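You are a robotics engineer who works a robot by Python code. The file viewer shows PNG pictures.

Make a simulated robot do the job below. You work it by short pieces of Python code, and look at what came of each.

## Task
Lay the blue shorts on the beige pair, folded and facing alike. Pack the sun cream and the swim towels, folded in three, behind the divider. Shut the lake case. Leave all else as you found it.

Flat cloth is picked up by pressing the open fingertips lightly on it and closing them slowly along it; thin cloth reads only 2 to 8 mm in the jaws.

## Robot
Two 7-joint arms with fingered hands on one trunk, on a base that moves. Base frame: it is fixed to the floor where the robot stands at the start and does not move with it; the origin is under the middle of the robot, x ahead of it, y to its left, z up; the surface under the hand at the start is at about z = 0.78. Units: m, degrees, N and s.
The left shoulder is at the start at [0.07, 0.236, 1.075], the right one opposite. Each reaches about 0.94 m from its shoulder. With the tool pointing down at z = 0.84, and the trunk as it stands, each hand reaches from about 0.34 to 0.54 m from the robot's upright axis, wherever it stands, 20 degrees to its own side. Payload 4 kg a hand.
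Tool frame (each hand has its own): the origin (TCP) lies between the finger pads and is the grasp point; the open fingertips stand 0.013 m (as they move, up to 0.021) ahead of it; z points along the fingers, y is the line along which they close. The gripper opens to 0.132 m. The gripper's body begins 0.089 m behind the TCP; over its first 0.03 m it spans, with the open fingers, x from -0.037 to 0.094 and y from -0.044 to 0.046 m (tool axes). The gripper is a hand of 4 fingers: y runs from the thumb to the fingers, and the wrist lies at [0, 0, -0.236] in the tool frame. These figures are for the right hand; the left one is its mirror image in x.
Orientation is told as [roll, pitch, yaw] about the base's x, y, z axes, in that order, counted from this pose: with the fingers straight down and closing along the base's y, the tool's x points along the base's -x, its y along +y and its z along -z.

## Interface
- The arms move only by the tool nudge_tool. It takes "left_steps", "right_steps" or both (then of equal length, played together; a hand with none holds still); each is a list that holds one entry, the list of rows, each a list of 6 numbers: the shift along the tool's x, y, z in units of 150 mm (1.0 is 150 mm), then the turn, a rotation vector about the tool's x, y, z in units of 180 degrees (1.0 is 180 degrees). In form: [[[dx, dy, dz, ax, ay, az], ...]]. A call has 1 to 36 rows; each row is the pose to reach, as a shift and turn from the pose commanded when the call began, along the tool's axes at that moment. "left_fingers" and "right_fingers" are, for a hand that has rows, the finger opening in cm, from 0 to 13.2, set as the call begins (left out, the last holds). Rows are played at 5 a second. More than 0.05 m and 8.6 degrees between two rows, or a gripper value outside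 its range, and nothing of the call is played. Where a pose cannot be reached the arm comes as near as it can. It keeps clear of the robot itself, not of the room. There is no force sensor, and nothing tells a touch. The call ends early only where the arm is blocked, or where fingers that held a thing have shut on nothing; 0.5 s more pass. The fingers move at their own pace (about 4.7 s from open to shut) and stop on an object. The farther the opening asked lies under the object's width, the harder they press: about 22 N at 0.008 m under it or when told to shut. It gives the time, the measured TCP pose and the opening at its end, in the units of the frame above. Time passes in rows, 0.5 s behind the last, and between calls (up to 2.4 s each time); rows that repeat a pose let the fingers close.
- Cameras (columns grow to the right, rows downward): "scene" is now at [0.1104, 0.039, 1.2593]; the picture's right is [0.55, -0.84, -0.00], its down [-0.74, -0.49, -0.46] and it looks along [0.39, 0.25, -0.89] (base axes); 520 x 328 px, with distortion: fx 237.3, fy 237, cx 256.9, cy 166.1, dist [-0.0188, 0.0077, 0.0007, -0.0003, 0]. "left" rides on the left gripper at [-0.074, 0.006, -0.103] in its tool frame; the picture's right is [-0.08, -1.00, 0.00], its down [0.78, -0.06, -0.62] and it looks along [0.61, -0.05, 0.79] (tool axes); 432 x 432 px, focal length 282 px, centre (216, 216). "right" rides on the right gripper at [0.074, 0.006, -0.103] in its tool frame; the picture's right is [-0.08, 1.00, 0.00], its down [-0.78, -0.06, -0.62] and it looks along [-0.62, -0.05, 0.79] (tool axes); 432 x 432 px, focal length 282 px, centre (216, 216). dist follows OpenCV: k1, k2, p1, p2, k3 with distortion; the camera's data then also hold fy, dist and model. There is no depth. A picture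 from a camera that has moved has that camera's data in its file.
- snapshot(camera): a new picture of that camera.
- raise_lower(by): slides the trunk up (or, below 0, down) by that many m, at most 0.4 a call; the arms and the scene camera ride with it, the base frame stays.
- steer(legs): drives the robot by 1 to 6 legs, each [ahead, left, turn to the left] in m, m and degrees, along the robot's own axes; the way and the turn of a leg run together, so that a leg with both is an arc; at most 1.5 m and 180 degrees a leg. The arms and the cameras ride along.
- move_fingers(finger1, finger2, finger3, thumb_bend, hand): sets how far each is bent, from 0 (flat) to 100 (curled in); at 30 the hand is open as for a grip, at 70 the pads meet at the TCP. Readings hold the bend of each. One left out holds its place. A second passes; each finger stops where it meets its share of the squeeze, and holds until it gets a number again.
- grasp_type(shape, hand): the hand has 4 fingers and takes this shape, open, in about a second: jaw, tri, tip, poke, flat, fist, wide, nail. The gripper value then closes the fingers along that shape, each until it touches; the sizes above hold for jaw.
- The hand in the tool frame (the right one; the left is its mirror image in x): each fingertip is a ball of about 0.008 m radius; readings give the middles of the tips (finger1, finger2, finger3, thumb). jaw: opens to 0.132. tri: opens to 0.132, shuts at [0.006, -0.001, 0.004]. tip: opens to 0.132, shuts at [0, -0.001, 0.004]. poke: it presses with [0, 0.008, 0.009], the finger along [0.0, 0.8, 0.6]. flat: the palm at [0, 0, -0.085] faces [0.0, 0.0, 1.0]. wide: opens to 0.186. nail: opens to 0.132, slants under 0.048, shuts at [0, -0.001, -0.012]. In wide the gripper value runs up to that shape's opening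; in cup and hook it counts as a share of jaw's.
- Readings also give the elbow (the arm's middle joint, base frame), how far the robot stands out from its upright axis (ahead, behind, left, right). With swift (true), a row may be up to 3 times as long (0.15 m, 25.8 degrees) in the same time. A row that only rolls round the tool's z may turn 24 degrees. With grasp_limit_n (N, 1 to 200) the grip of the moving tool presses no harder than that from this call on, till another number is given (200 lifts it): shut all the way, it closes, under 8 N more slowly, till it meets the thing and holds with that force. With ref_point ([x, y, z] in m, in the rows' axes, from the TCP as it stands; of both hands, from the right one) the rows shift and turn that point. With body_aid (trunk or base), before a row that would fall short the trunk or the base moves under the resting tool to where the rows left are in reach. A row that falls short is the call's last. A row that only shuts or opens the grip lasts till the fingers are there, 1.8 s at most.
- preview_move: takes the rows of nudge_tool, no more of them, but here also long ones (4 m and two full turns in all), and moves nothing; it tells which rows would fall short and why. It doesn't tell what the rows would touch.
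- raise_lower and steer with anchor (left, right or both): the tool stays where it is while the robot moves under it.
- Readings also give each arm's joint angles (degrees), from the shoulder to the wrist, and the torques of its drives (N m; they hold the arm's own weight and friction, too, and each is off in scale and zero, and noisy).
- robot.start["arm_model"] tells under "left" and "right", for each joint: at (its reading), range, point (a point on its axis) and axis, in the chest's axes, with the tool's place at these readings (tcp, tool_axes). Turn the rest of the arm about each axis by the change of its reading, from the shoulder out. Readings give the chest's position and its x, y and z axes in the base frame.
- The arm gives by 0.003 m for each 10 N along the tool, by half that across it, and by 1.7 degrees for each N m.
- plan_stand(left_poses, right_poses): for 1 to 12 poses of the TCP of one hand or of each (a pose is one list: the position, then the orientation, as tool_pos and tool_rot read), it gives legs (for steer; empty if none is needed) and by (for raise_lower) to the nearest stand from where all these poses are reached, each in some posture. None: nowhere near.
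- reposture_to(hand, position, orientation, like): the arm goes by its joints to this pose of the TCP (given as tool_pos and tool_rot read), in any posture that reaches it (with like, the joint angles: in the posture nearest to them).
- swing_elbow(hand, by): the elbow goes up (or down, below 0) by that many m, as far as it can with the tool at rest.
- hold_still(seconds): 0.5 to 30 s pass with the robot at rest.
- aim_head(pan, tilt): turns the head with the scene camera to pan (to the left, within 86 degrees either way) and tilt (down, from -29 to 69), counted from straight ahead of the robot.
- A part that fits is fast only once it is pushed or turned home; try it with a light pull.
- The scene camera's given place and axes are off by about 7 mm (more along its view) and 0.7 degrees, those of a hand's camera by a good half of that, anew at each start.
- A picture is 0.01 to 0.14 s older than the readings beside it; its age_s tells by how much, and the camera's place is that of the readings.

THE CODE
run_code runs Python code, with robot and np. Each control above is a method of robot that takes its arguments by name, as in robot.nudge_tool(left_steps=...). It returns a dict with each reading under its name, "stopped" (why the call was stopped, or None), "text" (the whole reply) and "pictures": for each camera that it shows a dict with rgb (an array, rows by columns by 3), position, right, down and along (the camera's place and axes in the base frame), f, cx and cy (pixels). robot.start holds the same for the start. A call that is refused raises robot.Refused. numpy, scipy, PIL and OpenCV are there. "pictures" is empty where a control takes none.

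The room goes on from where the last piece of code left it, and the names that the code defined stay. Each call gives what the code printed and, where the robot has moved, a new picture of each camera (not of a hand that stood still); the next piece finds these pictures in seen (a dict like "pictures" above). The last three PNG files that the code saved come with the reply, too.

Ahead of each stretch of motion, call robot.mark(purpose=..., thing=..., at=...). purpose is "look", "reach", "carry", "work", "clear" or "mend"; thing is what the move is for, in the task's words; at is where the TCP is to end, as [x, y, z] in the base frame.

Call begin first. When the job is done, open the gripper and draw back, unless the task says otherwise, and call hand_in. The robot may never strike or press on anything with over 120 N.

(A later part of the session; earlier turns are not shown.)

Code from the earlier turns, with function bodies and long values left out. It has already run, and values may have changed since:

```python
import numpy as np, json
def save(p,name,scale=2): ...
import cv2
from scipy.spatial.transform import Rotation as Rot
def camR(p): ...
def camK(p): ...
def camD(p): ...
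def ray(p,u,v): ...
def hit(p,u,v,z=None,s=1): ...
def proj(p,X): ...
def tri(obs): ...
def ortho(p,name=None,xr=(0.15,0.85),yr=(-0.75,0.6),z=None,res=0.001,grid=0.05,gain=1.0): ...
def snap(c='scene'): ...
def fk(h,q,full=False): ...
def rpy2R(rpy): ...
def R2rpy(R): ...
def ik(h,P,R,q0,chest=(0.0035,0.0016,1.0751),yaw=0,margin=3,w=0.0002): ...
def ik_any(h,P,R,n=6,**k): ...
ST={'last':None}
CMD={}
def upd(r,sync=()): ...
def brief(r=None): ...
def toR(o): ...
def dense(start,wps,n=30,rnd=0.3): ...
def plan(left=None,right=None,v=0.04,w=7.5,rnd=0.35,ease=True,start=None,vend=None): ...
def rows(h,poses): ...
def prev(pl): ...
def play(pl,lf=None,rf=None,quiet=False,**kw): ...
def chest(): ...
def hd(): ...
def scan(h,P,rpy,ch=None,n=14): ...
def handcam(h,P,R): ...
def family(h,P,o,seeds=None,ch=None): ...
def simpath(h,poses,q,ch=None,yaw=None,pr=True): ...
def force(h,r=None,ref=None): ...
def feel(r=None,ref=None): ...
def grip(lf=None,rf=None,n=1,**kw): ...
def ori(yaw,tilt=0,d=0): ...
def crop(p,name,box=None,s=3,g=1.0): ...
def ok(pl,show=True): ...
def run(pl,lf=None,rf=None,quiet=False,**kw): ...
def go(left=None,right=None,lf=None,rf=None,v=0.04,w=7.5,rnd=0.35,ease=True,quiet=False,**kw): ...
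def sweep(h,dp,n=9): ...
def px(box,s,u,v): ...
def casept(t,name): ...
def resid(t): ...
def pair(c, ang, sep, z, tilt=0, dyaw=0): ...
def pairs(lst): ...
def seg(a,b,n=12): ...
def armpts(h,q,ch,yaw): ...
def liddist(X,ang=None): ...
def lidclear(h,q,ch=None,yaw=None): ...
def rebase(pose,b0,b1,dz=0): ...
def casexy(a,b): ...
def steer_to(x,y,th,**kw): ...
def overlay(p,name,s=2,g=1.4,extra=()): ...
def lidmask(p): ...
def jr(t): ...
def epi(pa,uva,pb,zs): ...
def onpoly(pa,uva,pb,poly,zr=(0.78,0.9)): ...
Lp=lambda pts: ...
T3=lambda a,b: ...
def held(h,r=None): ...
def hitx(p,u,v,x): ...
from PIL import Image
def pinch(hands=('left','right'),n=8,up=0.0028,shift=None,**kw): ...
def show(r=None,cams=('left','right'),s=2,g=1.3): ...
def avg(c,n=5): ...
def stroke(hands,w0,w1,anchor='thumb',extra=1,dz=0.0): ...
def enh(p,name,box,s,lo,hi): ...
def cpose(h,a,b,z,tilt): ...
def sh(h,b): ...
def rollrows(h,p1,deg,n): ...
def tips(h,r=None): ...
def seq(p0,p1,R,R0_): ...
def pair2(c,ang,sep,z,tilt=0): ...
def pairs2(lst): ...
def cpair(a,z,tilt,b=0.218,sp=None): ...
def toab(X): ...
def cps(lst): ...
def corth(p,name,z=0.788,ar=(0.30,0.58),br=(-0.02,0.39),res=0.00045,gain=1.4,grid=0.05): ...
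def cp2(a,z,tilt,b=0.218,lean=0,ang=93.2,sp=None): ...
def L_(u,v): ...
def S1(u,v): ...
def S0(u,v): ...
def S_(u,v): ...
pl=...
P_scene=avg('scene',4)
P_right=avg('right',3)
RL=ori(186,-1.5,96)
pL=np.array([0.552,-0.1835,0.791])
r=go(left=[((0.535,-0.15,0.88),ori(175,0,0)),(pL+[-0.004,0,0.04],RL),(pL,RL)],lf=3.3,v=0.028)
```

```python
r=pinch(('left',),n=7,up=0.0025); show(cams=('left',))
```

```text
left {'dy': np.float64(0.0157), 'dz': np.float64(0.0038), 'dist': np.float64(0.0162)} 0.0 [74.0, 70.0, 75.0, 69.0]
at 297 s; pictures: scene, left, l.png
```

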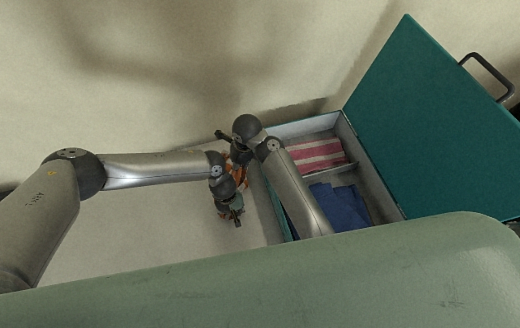

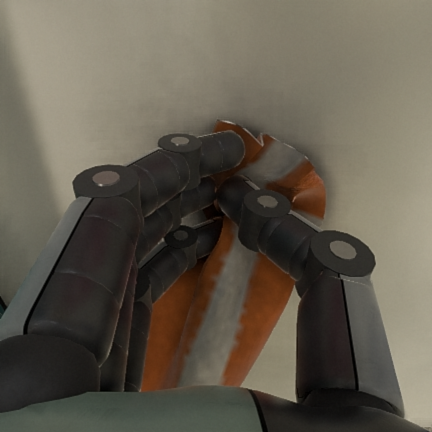

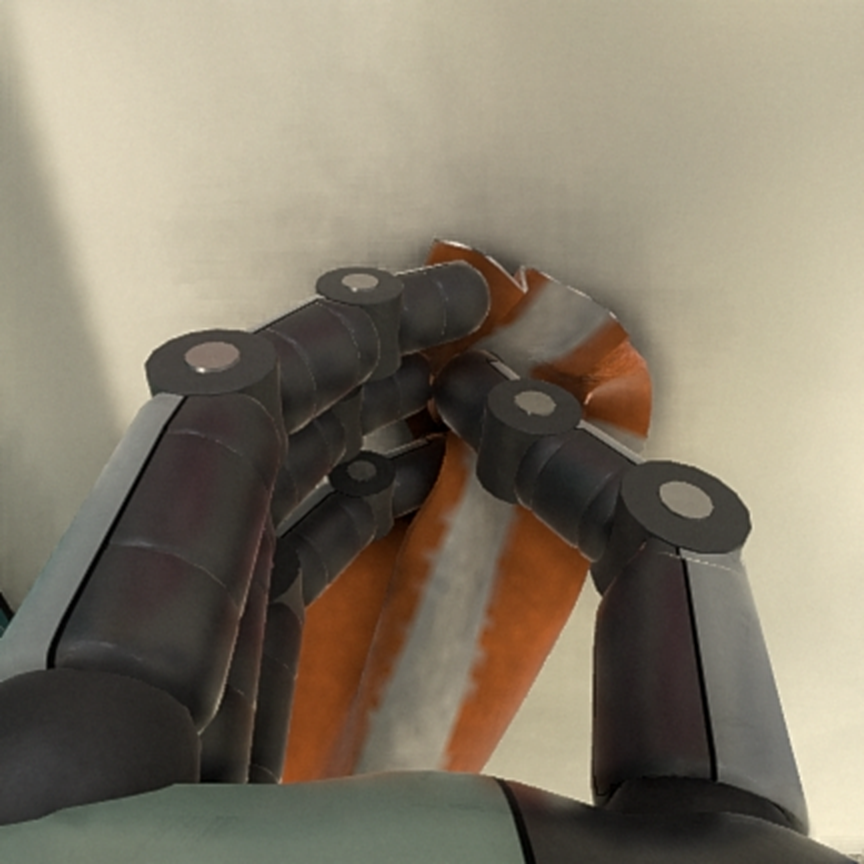

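```python
robot.mark(purpose='work',thing='orange swim towel, spread it',at=[0.76,-0.11,1.215])
fin=pair2((0.765,-0.11),93,0.212,1.215,55)
pl=plan(left=[((0.555,-0.172,0.85),ori(178,0,0)),((0.60,-0.09,0.97),ori(140,12,0)),((0.68,-0.03,1.09),ori(108,32,0)),fin[0]],
        right=[((0.675,-0.247,0.935),None),((0.685,-0.245,0.99),ori(-112,20,20)),((0.72,-0.23,1.10),ori(-95,36,5)),fin[1]],v=0.04)
print(len(pl['left']),[round(float(np.linalg.norm(a[0]-b[0])),3) for a,b in zip(pl['left'],pl['right'])])
r=run(pl)
print(held('left'),held('right'))
show(cams=('scene','left','right'))
```

```text
17 [0.179, 0.165, 0.162, 0.162, 0.164, 0.168, 0.173, 0.179, 0.184, 0.189, 0.195, 0.2, 0.204, 0.207, 0.209, 0.211, 0.212]
t 301.8 stopped None base [0.1617, -0.2032, -3.1] chest [0.1646, -0.1995, 1.4375]
  left [0.7599, -0.0064, 1.2151] [-54.9, 0.0, 92.8] w 0.0 q [108.5, 46.8, -114.3, 131.7, -71.9, -52.6, -2.4] elb [0.504, 0.2508, 1.508]
  right [0.7703, -0.2177, 1.215] [54.8, 0.0, -87.0] w 0.0 q [37.5, 12.9, -47.0, 116.6, -24.8, -91.9, 69.3] elb [0.4399, -0.507, 1.1779]
{'dy': np.float64(0.0166), 'dz': np.float64(0.0041), 'dist': np.float64(0.0171)} {'dy': np.float64(0.0159), 'dz': np.float64(0.0032), 'dist': np.float64(0.0162)}
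at 305 s; pictures: scene, right, left, s.png, l.png, r.png
```

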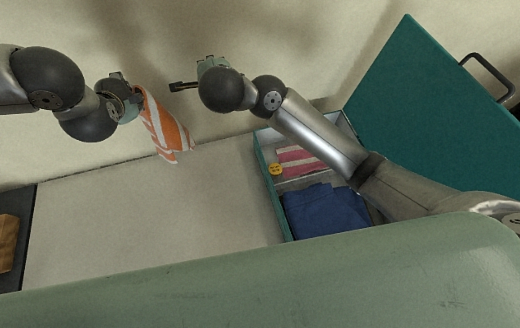

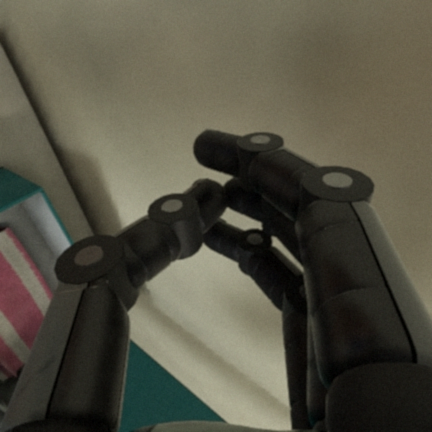

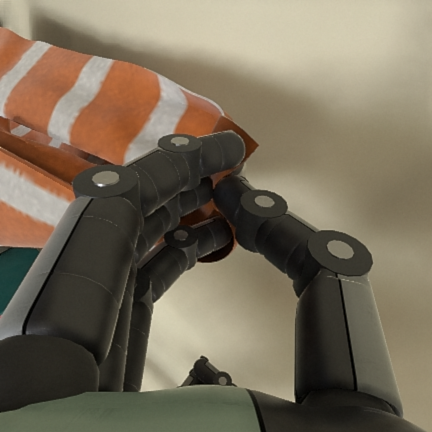

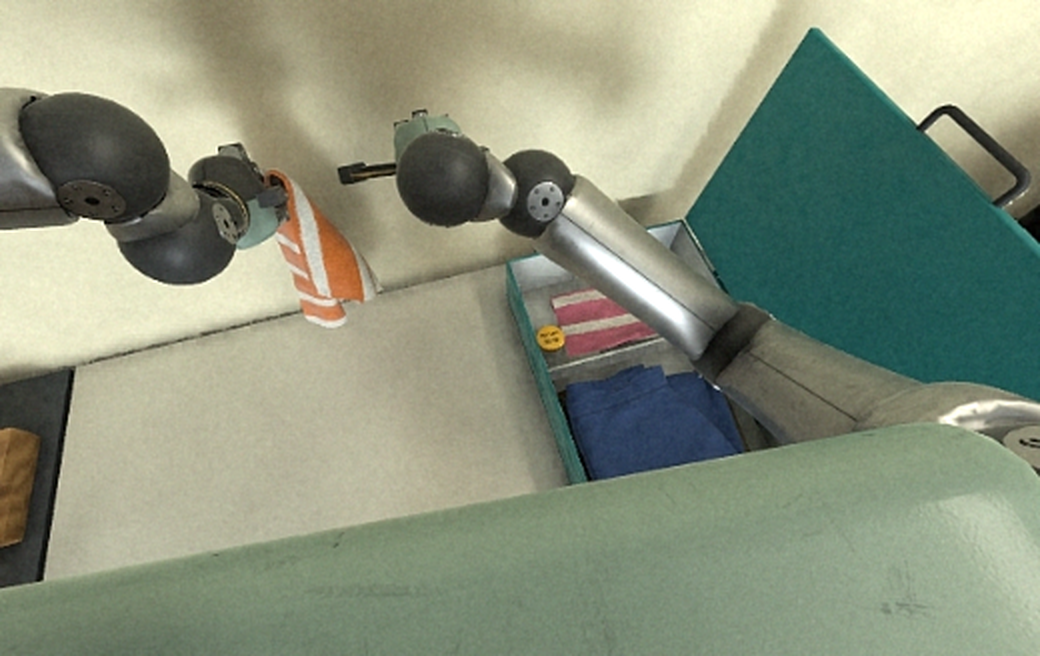

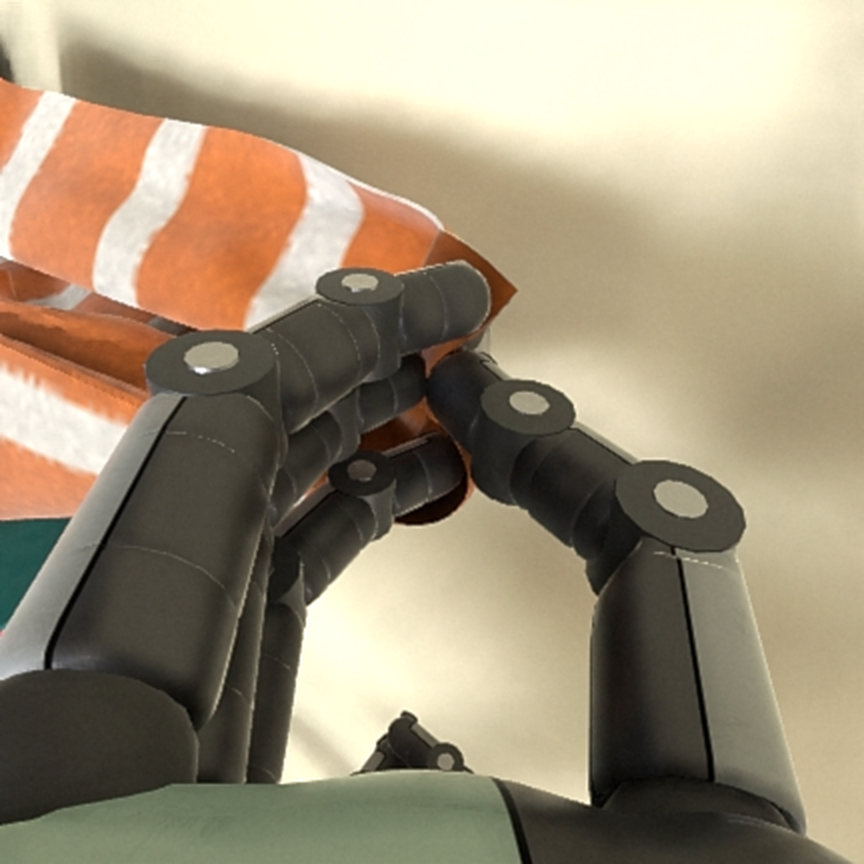

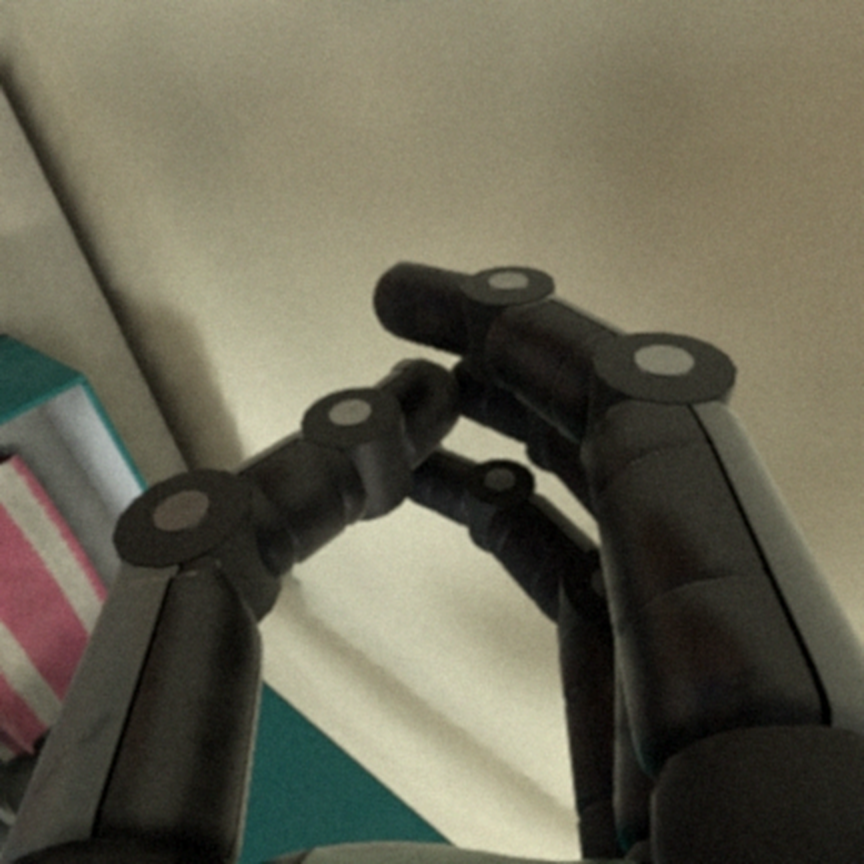

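```python
P_scene=avg('scene',5); P_left=avg('left',3)
crop(P_scene,'s.png',(115,70,215,175),9,1.2)
crop(P_left,'l.png',(0,20,280,330),3,1.1)
u,v=182,150
for z in (0.95,0.97,0.99,1.01): print(z,hit(P_scene,u,v,z).round(3),np.linalg.norm(hit(P_scene,u,v,z)-CMD['left'][0]).round(3))
print(P_scene['position'],P_left['position'])
```

```text
0.95 [ 0.743 -0.07   0.95 ] 0.274
0.97 [ 0.729 -0.074  0.97 ] 0.257
0.99 [ 0.715 -0.079  0.99 ] 0.241
1.01 [ 0.701 -0.083  1.01 ] 0.227
[ 0.2816 -0.2174  1.622 ] [0.6681 0.0635 1.27  ]
at 309 s; pictures: s.png, l.png
```

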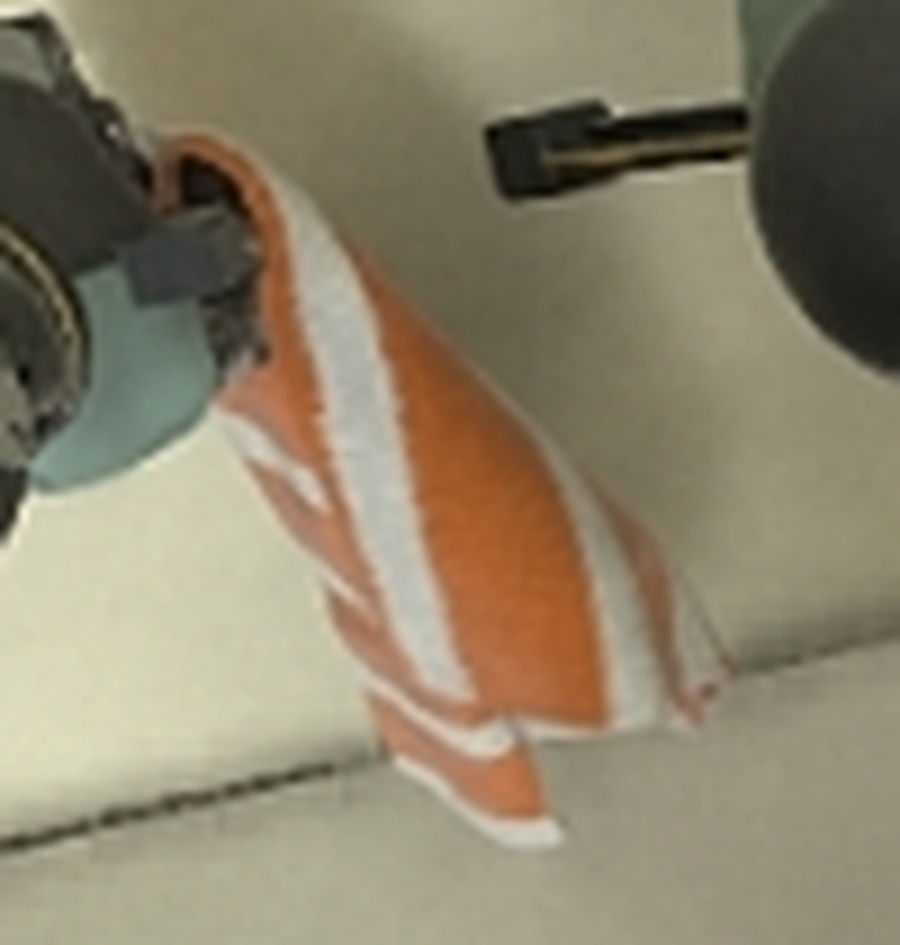

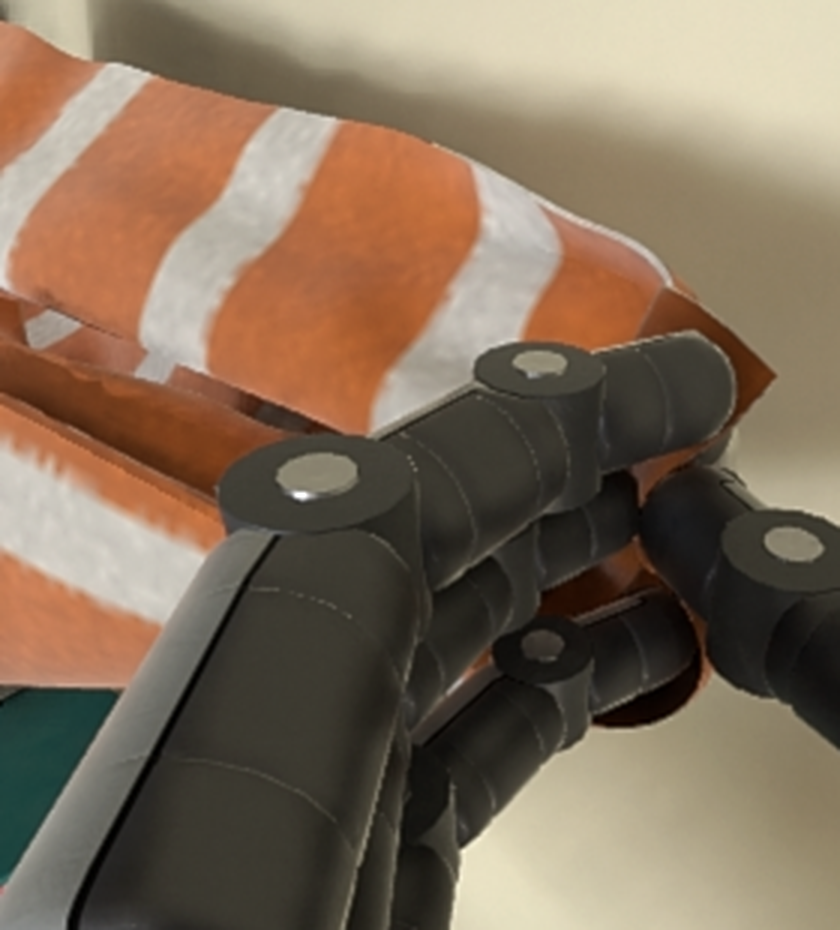

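```python
def appr(az,pitch):
    # right hand, camera up, thumb on the near/left side; tool z along azimuth az, pitched down
    z=np.array([np.cos(np.radians(az))*np.cos(np.radians(pitch)),np.sin(np.radians(az))*np.cos(np.radians(pitch)),-np.sin(np.radians(pitch))])
    y=np.array([np.sin(np.radians(az)),-np.cos(np.radians(az)),0]); return np.stack([np.cross(y,z),y,z],1)
Ra=appr(58,25); print(Ra.round(2), Rot.from_matrix(Ra.T@CMD['right'][1]).magnitude()*57.3)
tgt=np.array([0.748,-0.085,0.985]); pre=tgt-Ra[:,2]*0.10
robot.mark(purpose='mend',thing='orange swim towel, third line on its right edge',at=list(pre))
pl=plan(right=[((0.73,-0.215,1.12),None),(pre,Ra)],v=0.035,w=8)
print(len(pl['right']),ok(pl)); o=simpath('right',pl['right'],np.array(ST['last']['right_joint angles']))
print([fk('right',x[0],True)[2][3].round(2) for x in o[-1:]],lidclear('right',o[-1][0]))
```

```text
[[ 0.22  0.85  0.48]
 [ 0.36 -0.53  0.77]
 [ 0.91  0.   -0.42]] 75.9931853784238
14 True
    right 0 [ 39.  16. -52. 116. -24. -90.  74.] 0.0 0.0
    right 3 [ 46.  25. -73. 116. -18. -83.  92.] 0.0 0.0
    right 6 [ 27.  24. -51. 116. -29. -66.  98.] 0.0 0.0
    right 9 [ 19.  23. -40. 111. -37. -45. 110.] 0.0 0.0
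    right 13 [ 13.  22. -34. 101. -38. -19. 118.] 0.0 0.0
[array([ 0.17, -0.35, -0.32])] [0.143, 0.155, 0.282, 0.351, 0.498]
at 309 s; pictures: scene
```

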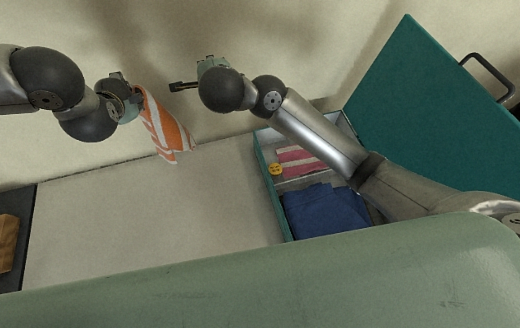

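```python
r=run(pl,None,7.0)
show(cams=('scene','right'),g=1.3)
crop(P_scene,'s.png',(115,70,245,185),8,1.2)
```

```text
t 312.3 stopped None base [0.1617, -0.2032, -3.1] chest [0.164, -0.1999, 1.438]
  left [0.7599, -0.0067, 1.2152] [-54.9, 0.0, 92.9] w 0.0 q [108.4, 46.8, -114.3, 131.6, -71.7, -52.6, -2.6] elb [0.504, 0.2508, 1.508]
  right [0.7002, -0.1639, 1.0277] [-0.3, 65.2, -122.4] w 0.0691 q [9.9, 18.0, -28.1, 100.8, -42.2, -20.8, 114.9] elb [0.2969, -0.5368, 1.113]
at 312 s; pictures: scene, right, r.png, s.png
```

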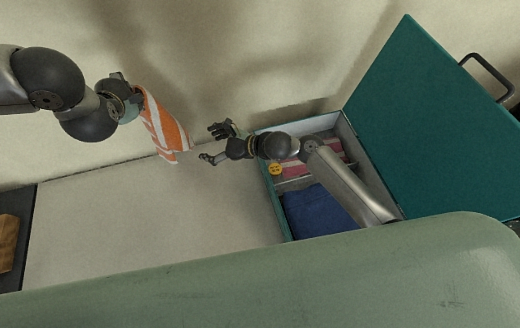

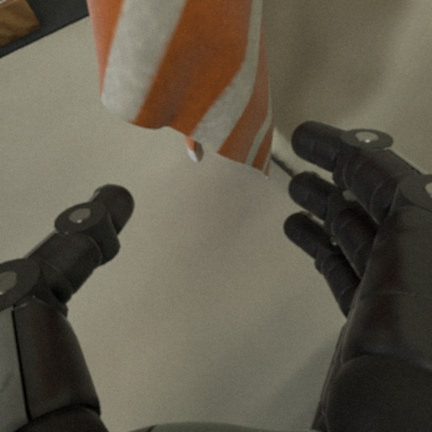

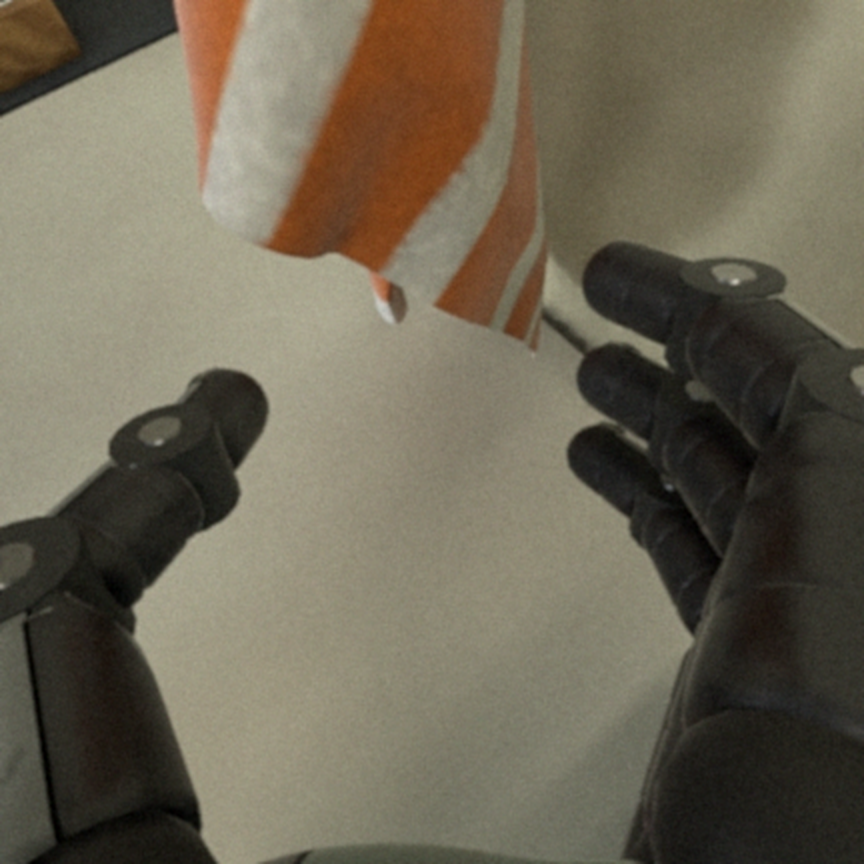

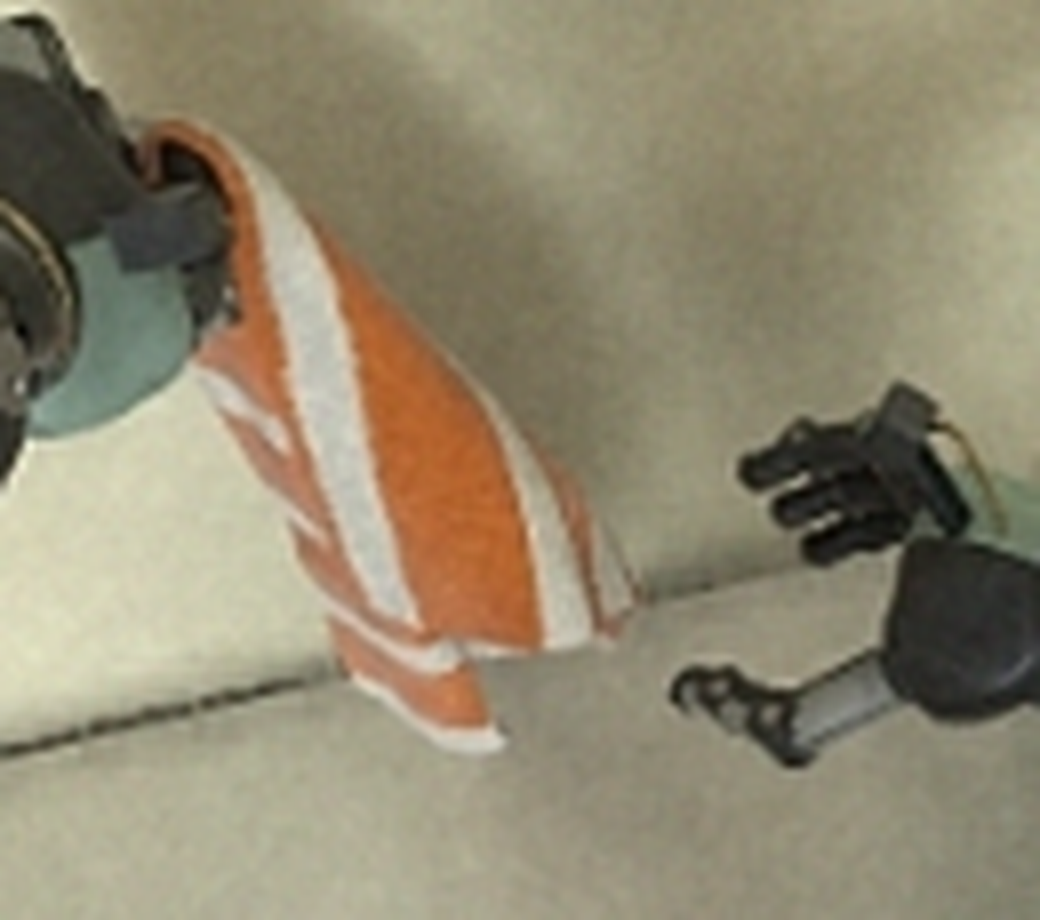

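```python
def S_(u,v): return (P_scene,115+(u+.5)/8-.5,70+(v+.5)/8-.5)
E={}
for nm,(a,b) in dict(b1L=((372,606),(204,200)),b1R=((420,628),(266,245)),b2L=((542,650),(382,272)),b2R=((594,642),(435,304)),b3L=((603,622),(490,326))).items():
    X,e=tri([S_(*a),(P_right,b[0],b[1],2)]); E[nm]=X; print(nm,X.round(4),np.round(e,4),np.linalg.norm(X-CMD['left'][0]).round(3))
print(np.linalg.norm(E['b1R']-E['b2L']),np.linalg.norm(E['b2R']-E['b2L']),np.linalg.norm(E['b2R']-E['b3L']))
# check the two cameras against each other on the right thumb tip
T_=tips('right'); print(T_.round(4)); print((proj(P_scene,T_)-[115,70]+.5)*8, (proj(P_right,T_)+.5)*2)
# curve points higher up, along band 2's boundaries
for nm,pr,poly in (('b2L',[(420,215),(460,165),(485,125),(497,60)],[(542,650),(535,560),(520,490),(500,430),(470,370)]),('b2R',[(470,250),(500,195),(515,130),(522,60)],[(594,642),(585,570),(565,515),(535,455),(495,400)]),('b1R',[(295,190),(325,110),(360,30)],[(420,628),(392,530),(372,450),(355,360),(338,290)])):
    pp=np.array([S_(*q)[1:] for q in poly]); pp=np.concatenate([np.linspace(pp[i],pp[i+1],30) for i in range(len(pp)-1)])
    for u,v in pr:
        best=min((tri([(P_scene,q[0],q[1]),(P_right,u,v,2)]) for q in pp),key=lambda t:t[1][0]); print(nm,best[0].round(3),round(best[1][0],4))
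```

```text
b1L [ 0.7    -0.0381  1.0252] [0.0193 0.0193] 0.202
b1R [ 0.7088 -0.0457  1.0006] [0.0152 0.0152] 0.224
b2L [ 0.7298 -0.0734  0.9701] [0.0037 0.0037] 0.256
b2R [ 0.7411 -0.0905  0.9558] [0.006 0.006] 0.274
b3L [ 0.771  -0.0901  0.9214] [0.0034 0.0034] 0.306
0.046317714166355745 0.024989420776133833 0.04557586004053553
[[ 0.7444 -0.1741  1.0466]
 [ 0.7385 -0.1828  1.0258]
 [ 0.7341 -0.191   1.0043]
 [ 0.6644 -0.139   1.0272]]
[[746.16220802 452.29126388]
 [780.37639635 493.23939711]
 [811.51290637 530.5908746 ]
 [688.91532633 674.07790047]] [[638.20925055 289.09739307]
 [622.76020546 387.30500927]
 [612.87888106 462.93525784]
 [247.41790398 417.0085754 ]]
b2L [ 0.747 -0.082  0.999] 0.0001
b2L [ 0.764 -0.083  1.011] 0.0
b2L [ 0.774 -0.083  1.021] 0.0002
b2L [ 0.777 -0.084  1.04 ] 0.0001
b2R [ 0.757 -0.097  0.989] 0.0
b2R [ 0.772 -0.095  1.003] 0.0
b2R [ 0.778 -0.092  1.022] 0.0001
b2R [ 0.783 -0.088  1.04 ] 0.0001
b1R [ 0.722 -0.038  0.999] 0.0042
b1R [ 0.739 -0.037  1.018] 0.0003
b1R [ 0.757 -0.038  1.037] 0.0
at 312 s; pictures: none, as the robot has not moved
```

```python
P_scene=avg('scene',3); P_right=avg('right',3)
Rp=dict(r1=(204,200),r2=(266,245),r3=(382,272),r4=(435,304),r5=(490,326),r6=(503,333),r7=(533,350))
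Sp=dict(s1=(372,606),s2=(420,628),s3=(542,650),s4=(594,642),s5=(603,622),s6=(630,612))
for a,rp in Rp.items():
    print(a,[(b,round(tri([S_(*sp),(P_right,rp[0],rp[1],2)])[1][0],4),tri([S_(*sp),(P_right,rp[0],rp[1],2)])[0].round(3).tolist()) for b,sp in Sp.items() if tri([S_(*sp),(P_right,rp[0],rp[1],2)])[1][0]<0.008])
# epipolar lines of the right picture's points, drawn in the scene crop
im=np.array(Image.fromarray(np.clip(P_scene['rgb']*1.2,0,255).astype(np.uint8)).crop((115,70,245,185)).resize((1040,920),Image.LANCZOS))
for a,rp in Rp.items():
    o,d=ray(P_right,(rp[0]+.5)/2-.5,(rp[1]+.5)/2-.5); d=d/np.linalg.norm(d)
    for t in np.arange(0.14,0.40,0.02):
        u=(proj(P_scene,(o+d*t)[None])[0]-[115,70]+.5)*8; cv2.circle(im,(int(u[0]),int(u[1])),3,(0,0,255) if abs(t-0.24)>0.001 else (0,200,0),-1)
    cv2.putText(im,a,(int(u[0]),int(u[1])),cv2.FONT_HERSHEY_SIMPLEX,0.6,(0,0,0),2)
Image.fromarray(im).save('s.png'); crop(P_right,'r.png',(70,0,300,200),4,1.3)
```

```text
r1 [('s3', 0.0034, [0.681, -0.089, 1.042]), ('s4', 0.007, [0.676, -0.108, 1.053]), ('s5', 0.0048, [0.677, -0.114, 1.059]), ('s6', 0.0057, [0.676, -0.125, 1.065])]
r2 [('s3', 0.0009, [0.693, -0.086, 1.02]), ('s4', 0.0049, [0.687, -0.106, 1.034]), ('s5', 0.0028, [0.687, -0.112, 1.041]), ('s6', 0.0039, [0.685, -0.123, 1.05])]
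r3 [('s3', 0.0037, [0.73, -0.073, 0.97]), ('s4', 0.0075, [0.718, -0.097, 0.993]), ('s5', 0.0051, [0.716, -0.104, 1.003]), ('s6', 0.0061, [0.71, -0.117, 1.016])]
r4 [('s3', 0.0016, [0.758, -0.064, 0.925]), ('s4', 0.006, [0.741, -0.091, 0.956]), ('s5', 0.0035, [0.738, -0.099, 0.969]), ('s6', 0.0047, [0.73, -0.112, 0.987])]
r5 [('s3', 0.0013, [0.803, -0.05, 0.858]), ('s4', 0.0061, [0.777, -0.081, 0.903]), ('s5', 0.0034, [0.771, -0.09, 0.921]), ('s6', 0.0047, [0.758, -0.105, 0.945])]
r6 [('s3', 0.0006, [0.818, -0.045, 0.835]), ('s4', 0.0057, [0.789, -0.077, 0.885]), ('s5', 0.003, [0.782, -0.087, 0.905]), ('s6', 0.0044, [0.768, -0.103, 0.931])]
r7 [('s3', 0.0016, [0.863, -0.032, 0.766]), ('s4', 0.0042, [0.824, -0.068, 0.831]), ('s5', 0.0015, [0.813, -0.079, 0.858]), ('s6', 0.0031, [0.794, -0.097, 0.891])]
at 312 s; pictures: s.png, r.png
```

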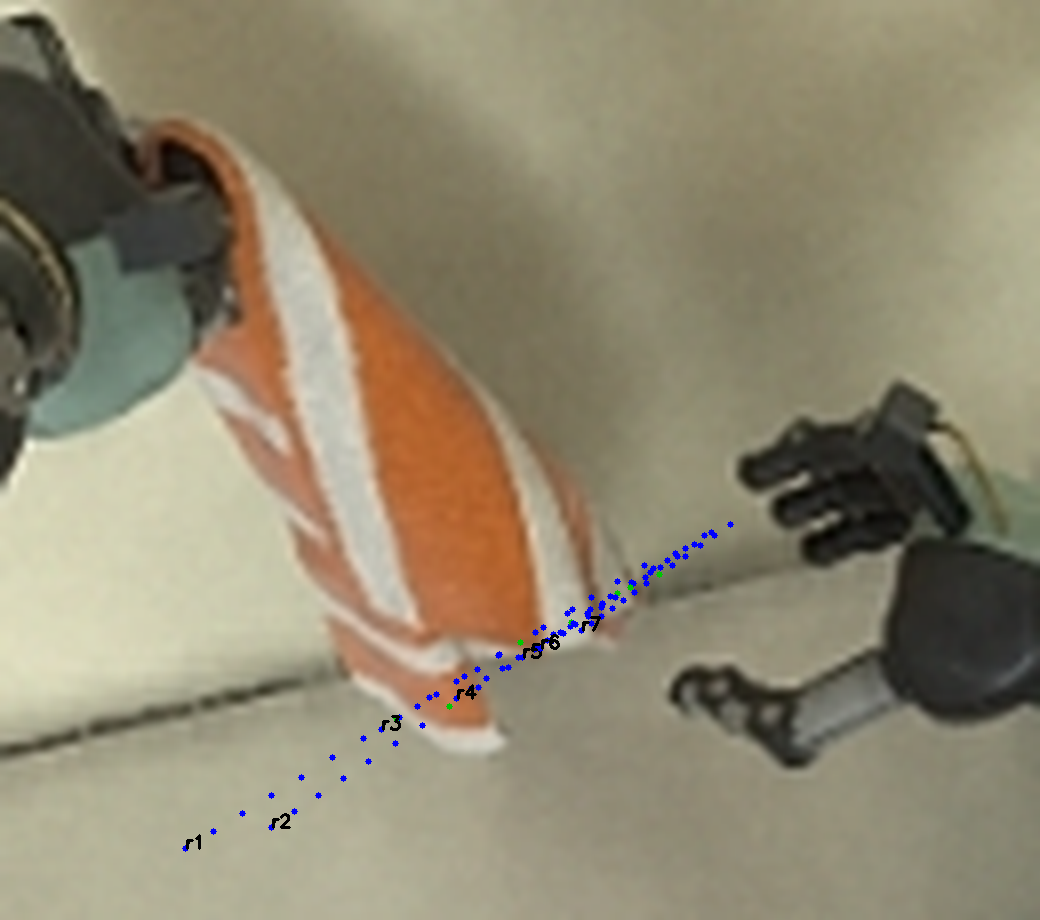

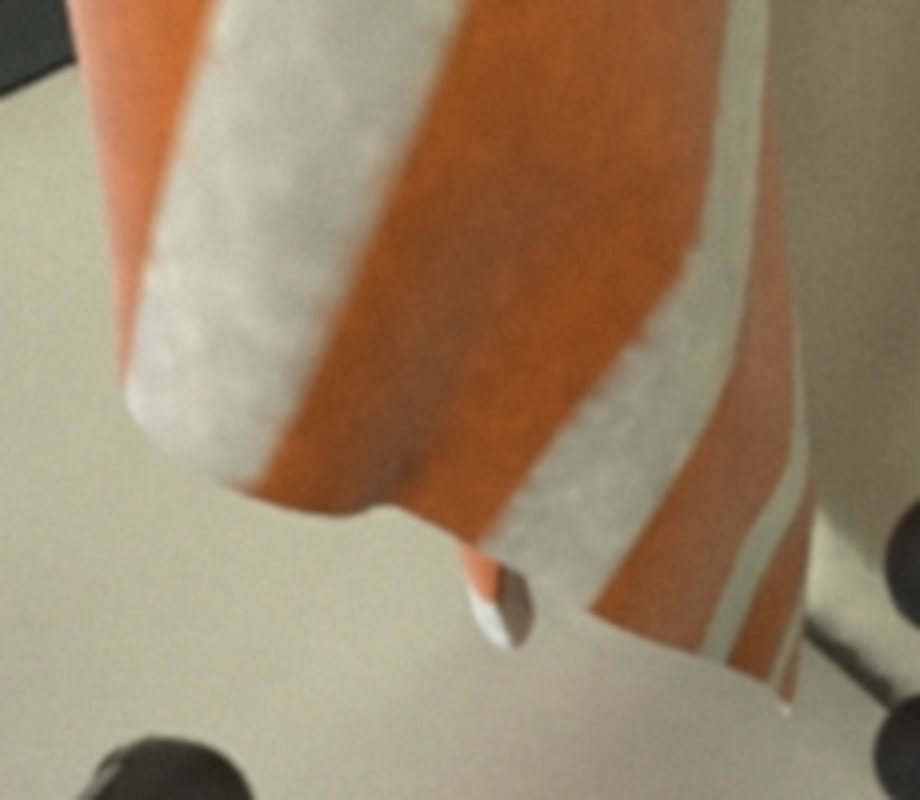

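```python
def curve(poly,prs):
    pp=np.array([S_(*q)[1:] for q in poly]); pp=np.concatenate([np.linspace(pp[i],pp[i+1],40) for i in range(len(pp)-1)]); out=[]
    for u,v in prs:
        best=min((tri([(P_scene,q[0],q[1]),(P_right,u,v,2)]) for q in pp),key=lambda t:t[1][0]); out.append(best[0]); print('  ',best[0].round(3),round(best[1][0],4))
    return out
print('band2 far'); c2=curve([(594,642),(585,570),(565,515),(535,455),(495,400)],[(266,245),(295,190),(322,120),(345,65),(372,2)])
print('band2 near'); c1=curve([(542,650),(535,560),(520,490),(500,430),(470,370)],[(204,195),(213,140),(228,70),(247,2)])
print('band3 near'); c3=curve([(603,622),(597,570),(590,520),(575,490)],[(382,272),(420,215),(460,165),(485,125)])
Xs=np.array([E_ for E_ in (tri([S_(542,650),(P_right,204,200,2)])[0],tri([S_(594,642),(P_right,266,245,2)])[0])]); print(Xs.round(3))
for z in (1.04,1.05,1.06,1.07): print(z,hit(P_scene,*S_(420,628)[1:],z).round(3),np.linalg.norm(hit(P_scene,*S_(420,628)[1:],z)-Xs[0]).round(3))
```

```text
band2 far
   [ 0.689 -0.109  1.041] 0.0001
   [ 0.7   -0.111  1.053] 0.0001
   [ 0.711 -0.11   1.064] 0.0001
   [ 0.72  -0.108  1.071] 0.0001
   [ 0.729 -0.105  1.078] 0.0001
band2 near
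   [ 0.683 -0.092  1.048] 0.0
   [ 0.69  -0.095  1.061] 0.0001
   [ 0.698 -0.098  1.074] 0.0001
   [ 0.706 -0.099  1.084] 0.0001
band3 near
   [ 0.718 -0.108  1.013] 0.0001
   [ 0.731 -0.111  1.028] 0.0001
   [ 0.746 -0.109  1.035] 0.0
   [ 0.751 -0.108  1.04 ] 0.004
[[ 0.681 -0.089  1.042]
 [ 0.687 -0.106  1.034]]
1.04 [ 0.697 -0.048  1.04 ] 0.045
1.05 [ 0.69  -0.051  1.05 ] 0.04
1.06 [ 0.683 -0.054  1.06 ] 0.04
1.07 [ 0.676 -0.057  1.07 ] 0.043
at 312 s; pictures: none, as the robot has not moved
```

```python
zc=appr(47,16)[:,2]; cr=np.array([0.36,0,0.93]); xc=cr-zc*(cr@zc); xc/=np.linalg.norm(xc); Rg=np.stack([xc,np.cross(zc,xc),zc],1)
apex=np.array([0.6945,-0.103,1.063]); grasp=apex+zc*0.023+Rg[:,1]*0.003
robot.mark(purpose='reach',thing='orange swim towel, crease at the third line',at=list(grasp))
pre=grasp-zc*0.055; print(pre,grasp,Rg.round(2))
r=go(right=[(pre+[0.005,-0.02,-0.005],None),(pre,Rg)],rf=5.2,v=0.02)
show(cams=('scene','right'),g=1.3)
crop(P_scene,'s.png',(115,70,245,185),8,1.2)
```

```text
[ 0.67548873 -0.12762978  1.07105888] [ 0.71154557 -0.08896356  1.05589882] [[ 0.37  0.66  0.66]
 [ 0.01 -0.71  0.7 ]
 [ 0.93 -0.25 -0.28]]
t 314.1 stopped None base [0.1617, -0.2032, -3.1] chest [0.1635, -0.1991, 1.438]
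  left [0.7598, -0.0063, 1.2151] [-54.9, 0.0, 92.9] w 0.0 q [108.4, 46.8, -114.3, 131.5, -71.6, -52.6, -2.8] elb [0.504, 0.2508, 1.508]
  right [0.675, -0.129, 1.0714] [-42.7, 68.1, -177.7] w 0.0517 q [-3.7, 9.8, -28.2, 111.1, -24.6, -25.3, 117.4] elb [0.2197, -0.4841, 1.0929]
at 314 s; pictures: scene, right, r.png, s.png
```

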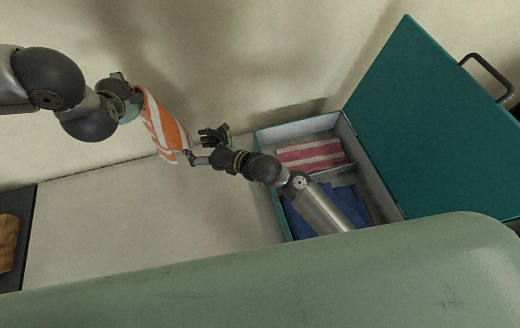

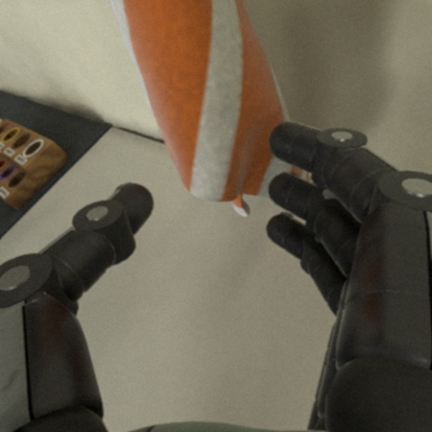

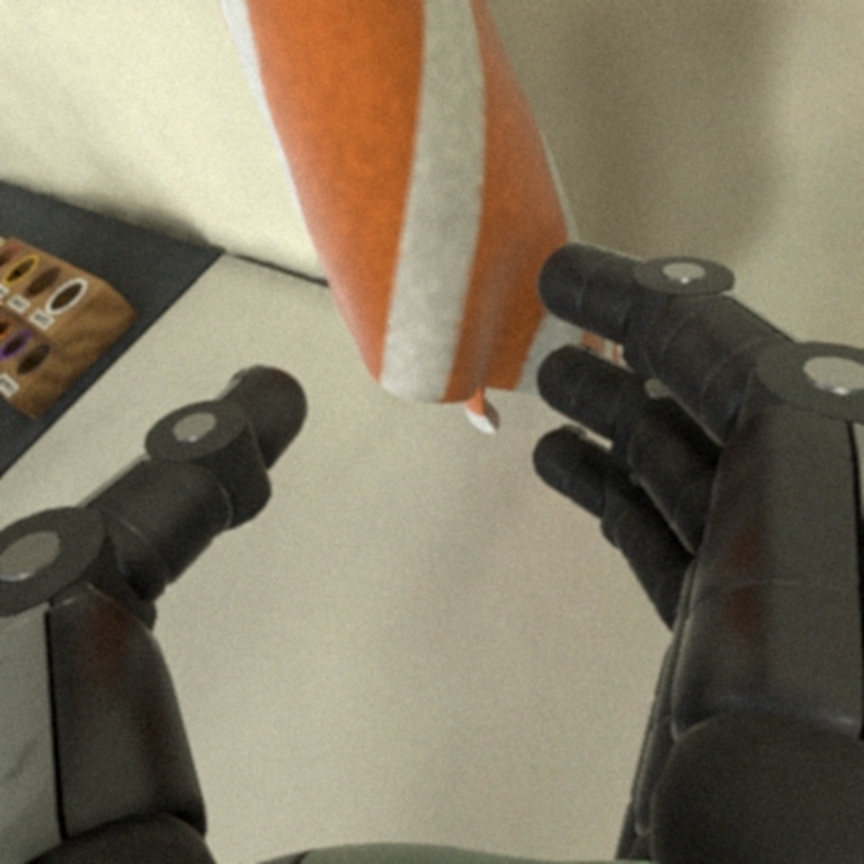

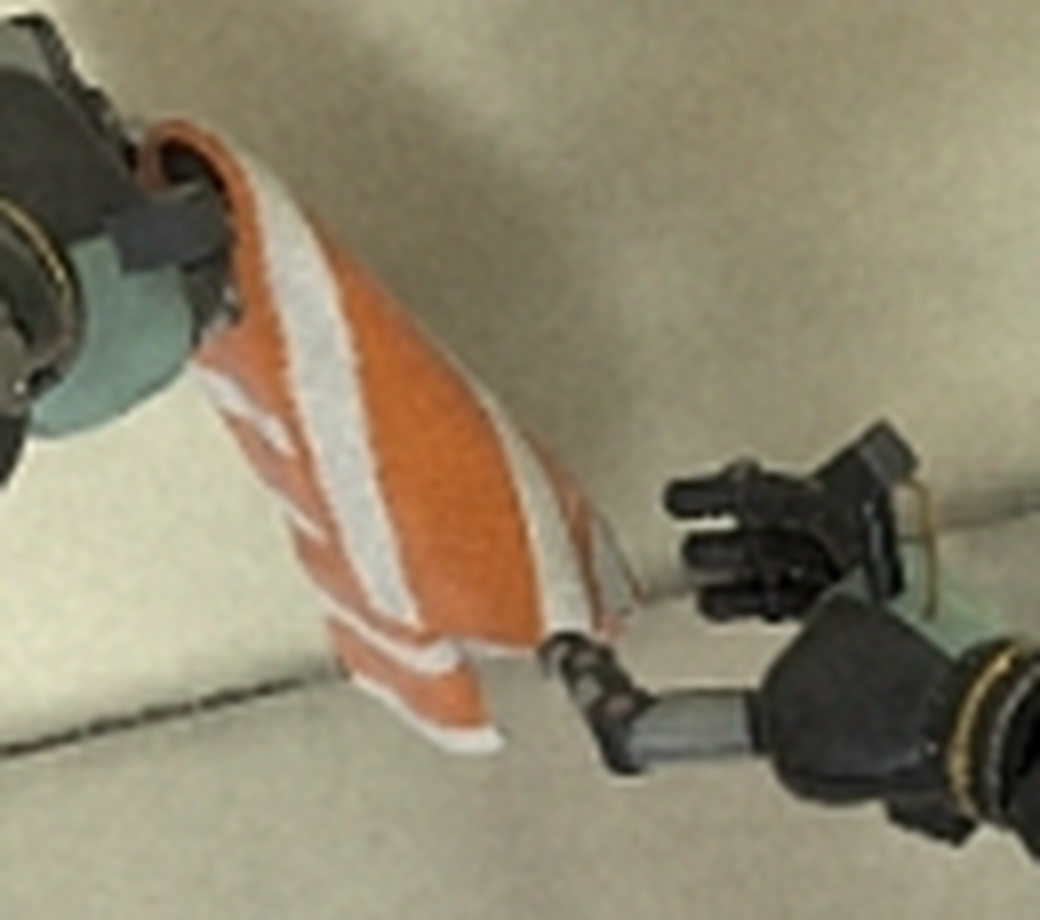

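```python
for nm,(a,b) in dict(r1=((542,650),(380,382)),r2=((594,642),(443,402)),r3=((603,622),(518,389))).items():
    X,e=tri([S_(*a),(P_right,b[0],b[1],2)]); print(nm,X.round(4),np.round(e,4),'in tool',(Rg.T@(X-CMD['right'][0])).round(3))
print('far'); c2=curve([(594,642),(585,570),(565,515),(535,455),(495,400)],[(455,350),(470,270),(483,190),(484,100)])
print('near'); c1=curve([(542,650),(535,560),(520,490),(500,430),(470,370)],[(390,310),(402,230),(414,150),(422,60)])
print('b1'); c0=curve([(420,628),(392,530),(372,450),(355,360),(338,290)],[(300,210),(275,130),(258,60)])
for X in c2+c1+c0: print((Rg.T@(X-CMD['right'][0])).round(3))
```

```text
r1 [ 0.6797 -0.089   1.0455] [0.0049 0.0049] in tool [-0.022 -0.018  0.037]
r2 [ 0.6868 -0.105   1.035 ] [0.0057 0.0057] in tool [-0.029  0.     0.033]
r3 [ 0.7161 -0.1038  1.0054] [0.0062 0.0062] in tool [-0.045  0.026  0.061]
far
   [ 0.697 -0.111  1.06 ] 0.0001
   [ 0.713 -0.109  1.073] 0.0001
   [ 0.73  -0.104  1.084] 0.0001
   [ 0.747 -0.095  1.097] 0.0002
near
   [ 0.693 -0.098  1.074] 0.0001
   [ 0.705 -0.099  1.09 ] 0.0
   [ 0.718 -0.098  1.103] 0.0001
   [ 0.73  -0.096  1.116] 0.0
b1
   [ 0.704 -0.054  1.087] 0.0002
   [ 0.708 -0.058  1.109] 0.0002
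   [ 0.712 -0.06   1.125] 0.0001
[-0.002  0.006  0.029]
[0.016 0.011 0.038]
[0.033 0.015 0.049]
[0.051 0.017 0.063]
[ 0.01  -0.011  0.031]
[ 0.029 -0.006  0.034]
[ 0.046 -0.001  0.039]
[0.062 0.002 0.046]
[ 0.027 -0.037  0.066]
[ 0.049 -0.038  0.06 ]
[ 0.064 -0.037  0.057]
at 314 s; pictures: none, as the robot has not moved
```

```python
p_=CMD['right'][0]; g_=p_+zc*0.056+Rg[:,1]*0.001
r=go(right=[(g_,Rg)],v=0.016,quiet=True)
r=grip(None,0,n=3); print(held('right'),r['right_bend'],r['right_width'])
show(cams=('scene','right'),g=1.3)
crop(P_scene,'s.png',(115,70,245,185),8,1.2)
```

```text
{'dy': np.float64(0.0145), 'dz': np.float64(0.0057), 'dist': np.float64(0.0156)} [74.0, 70.0, 76.0, 70.0] 0.0
at 320 s; pictures: scene, right, r.png, s.png
```

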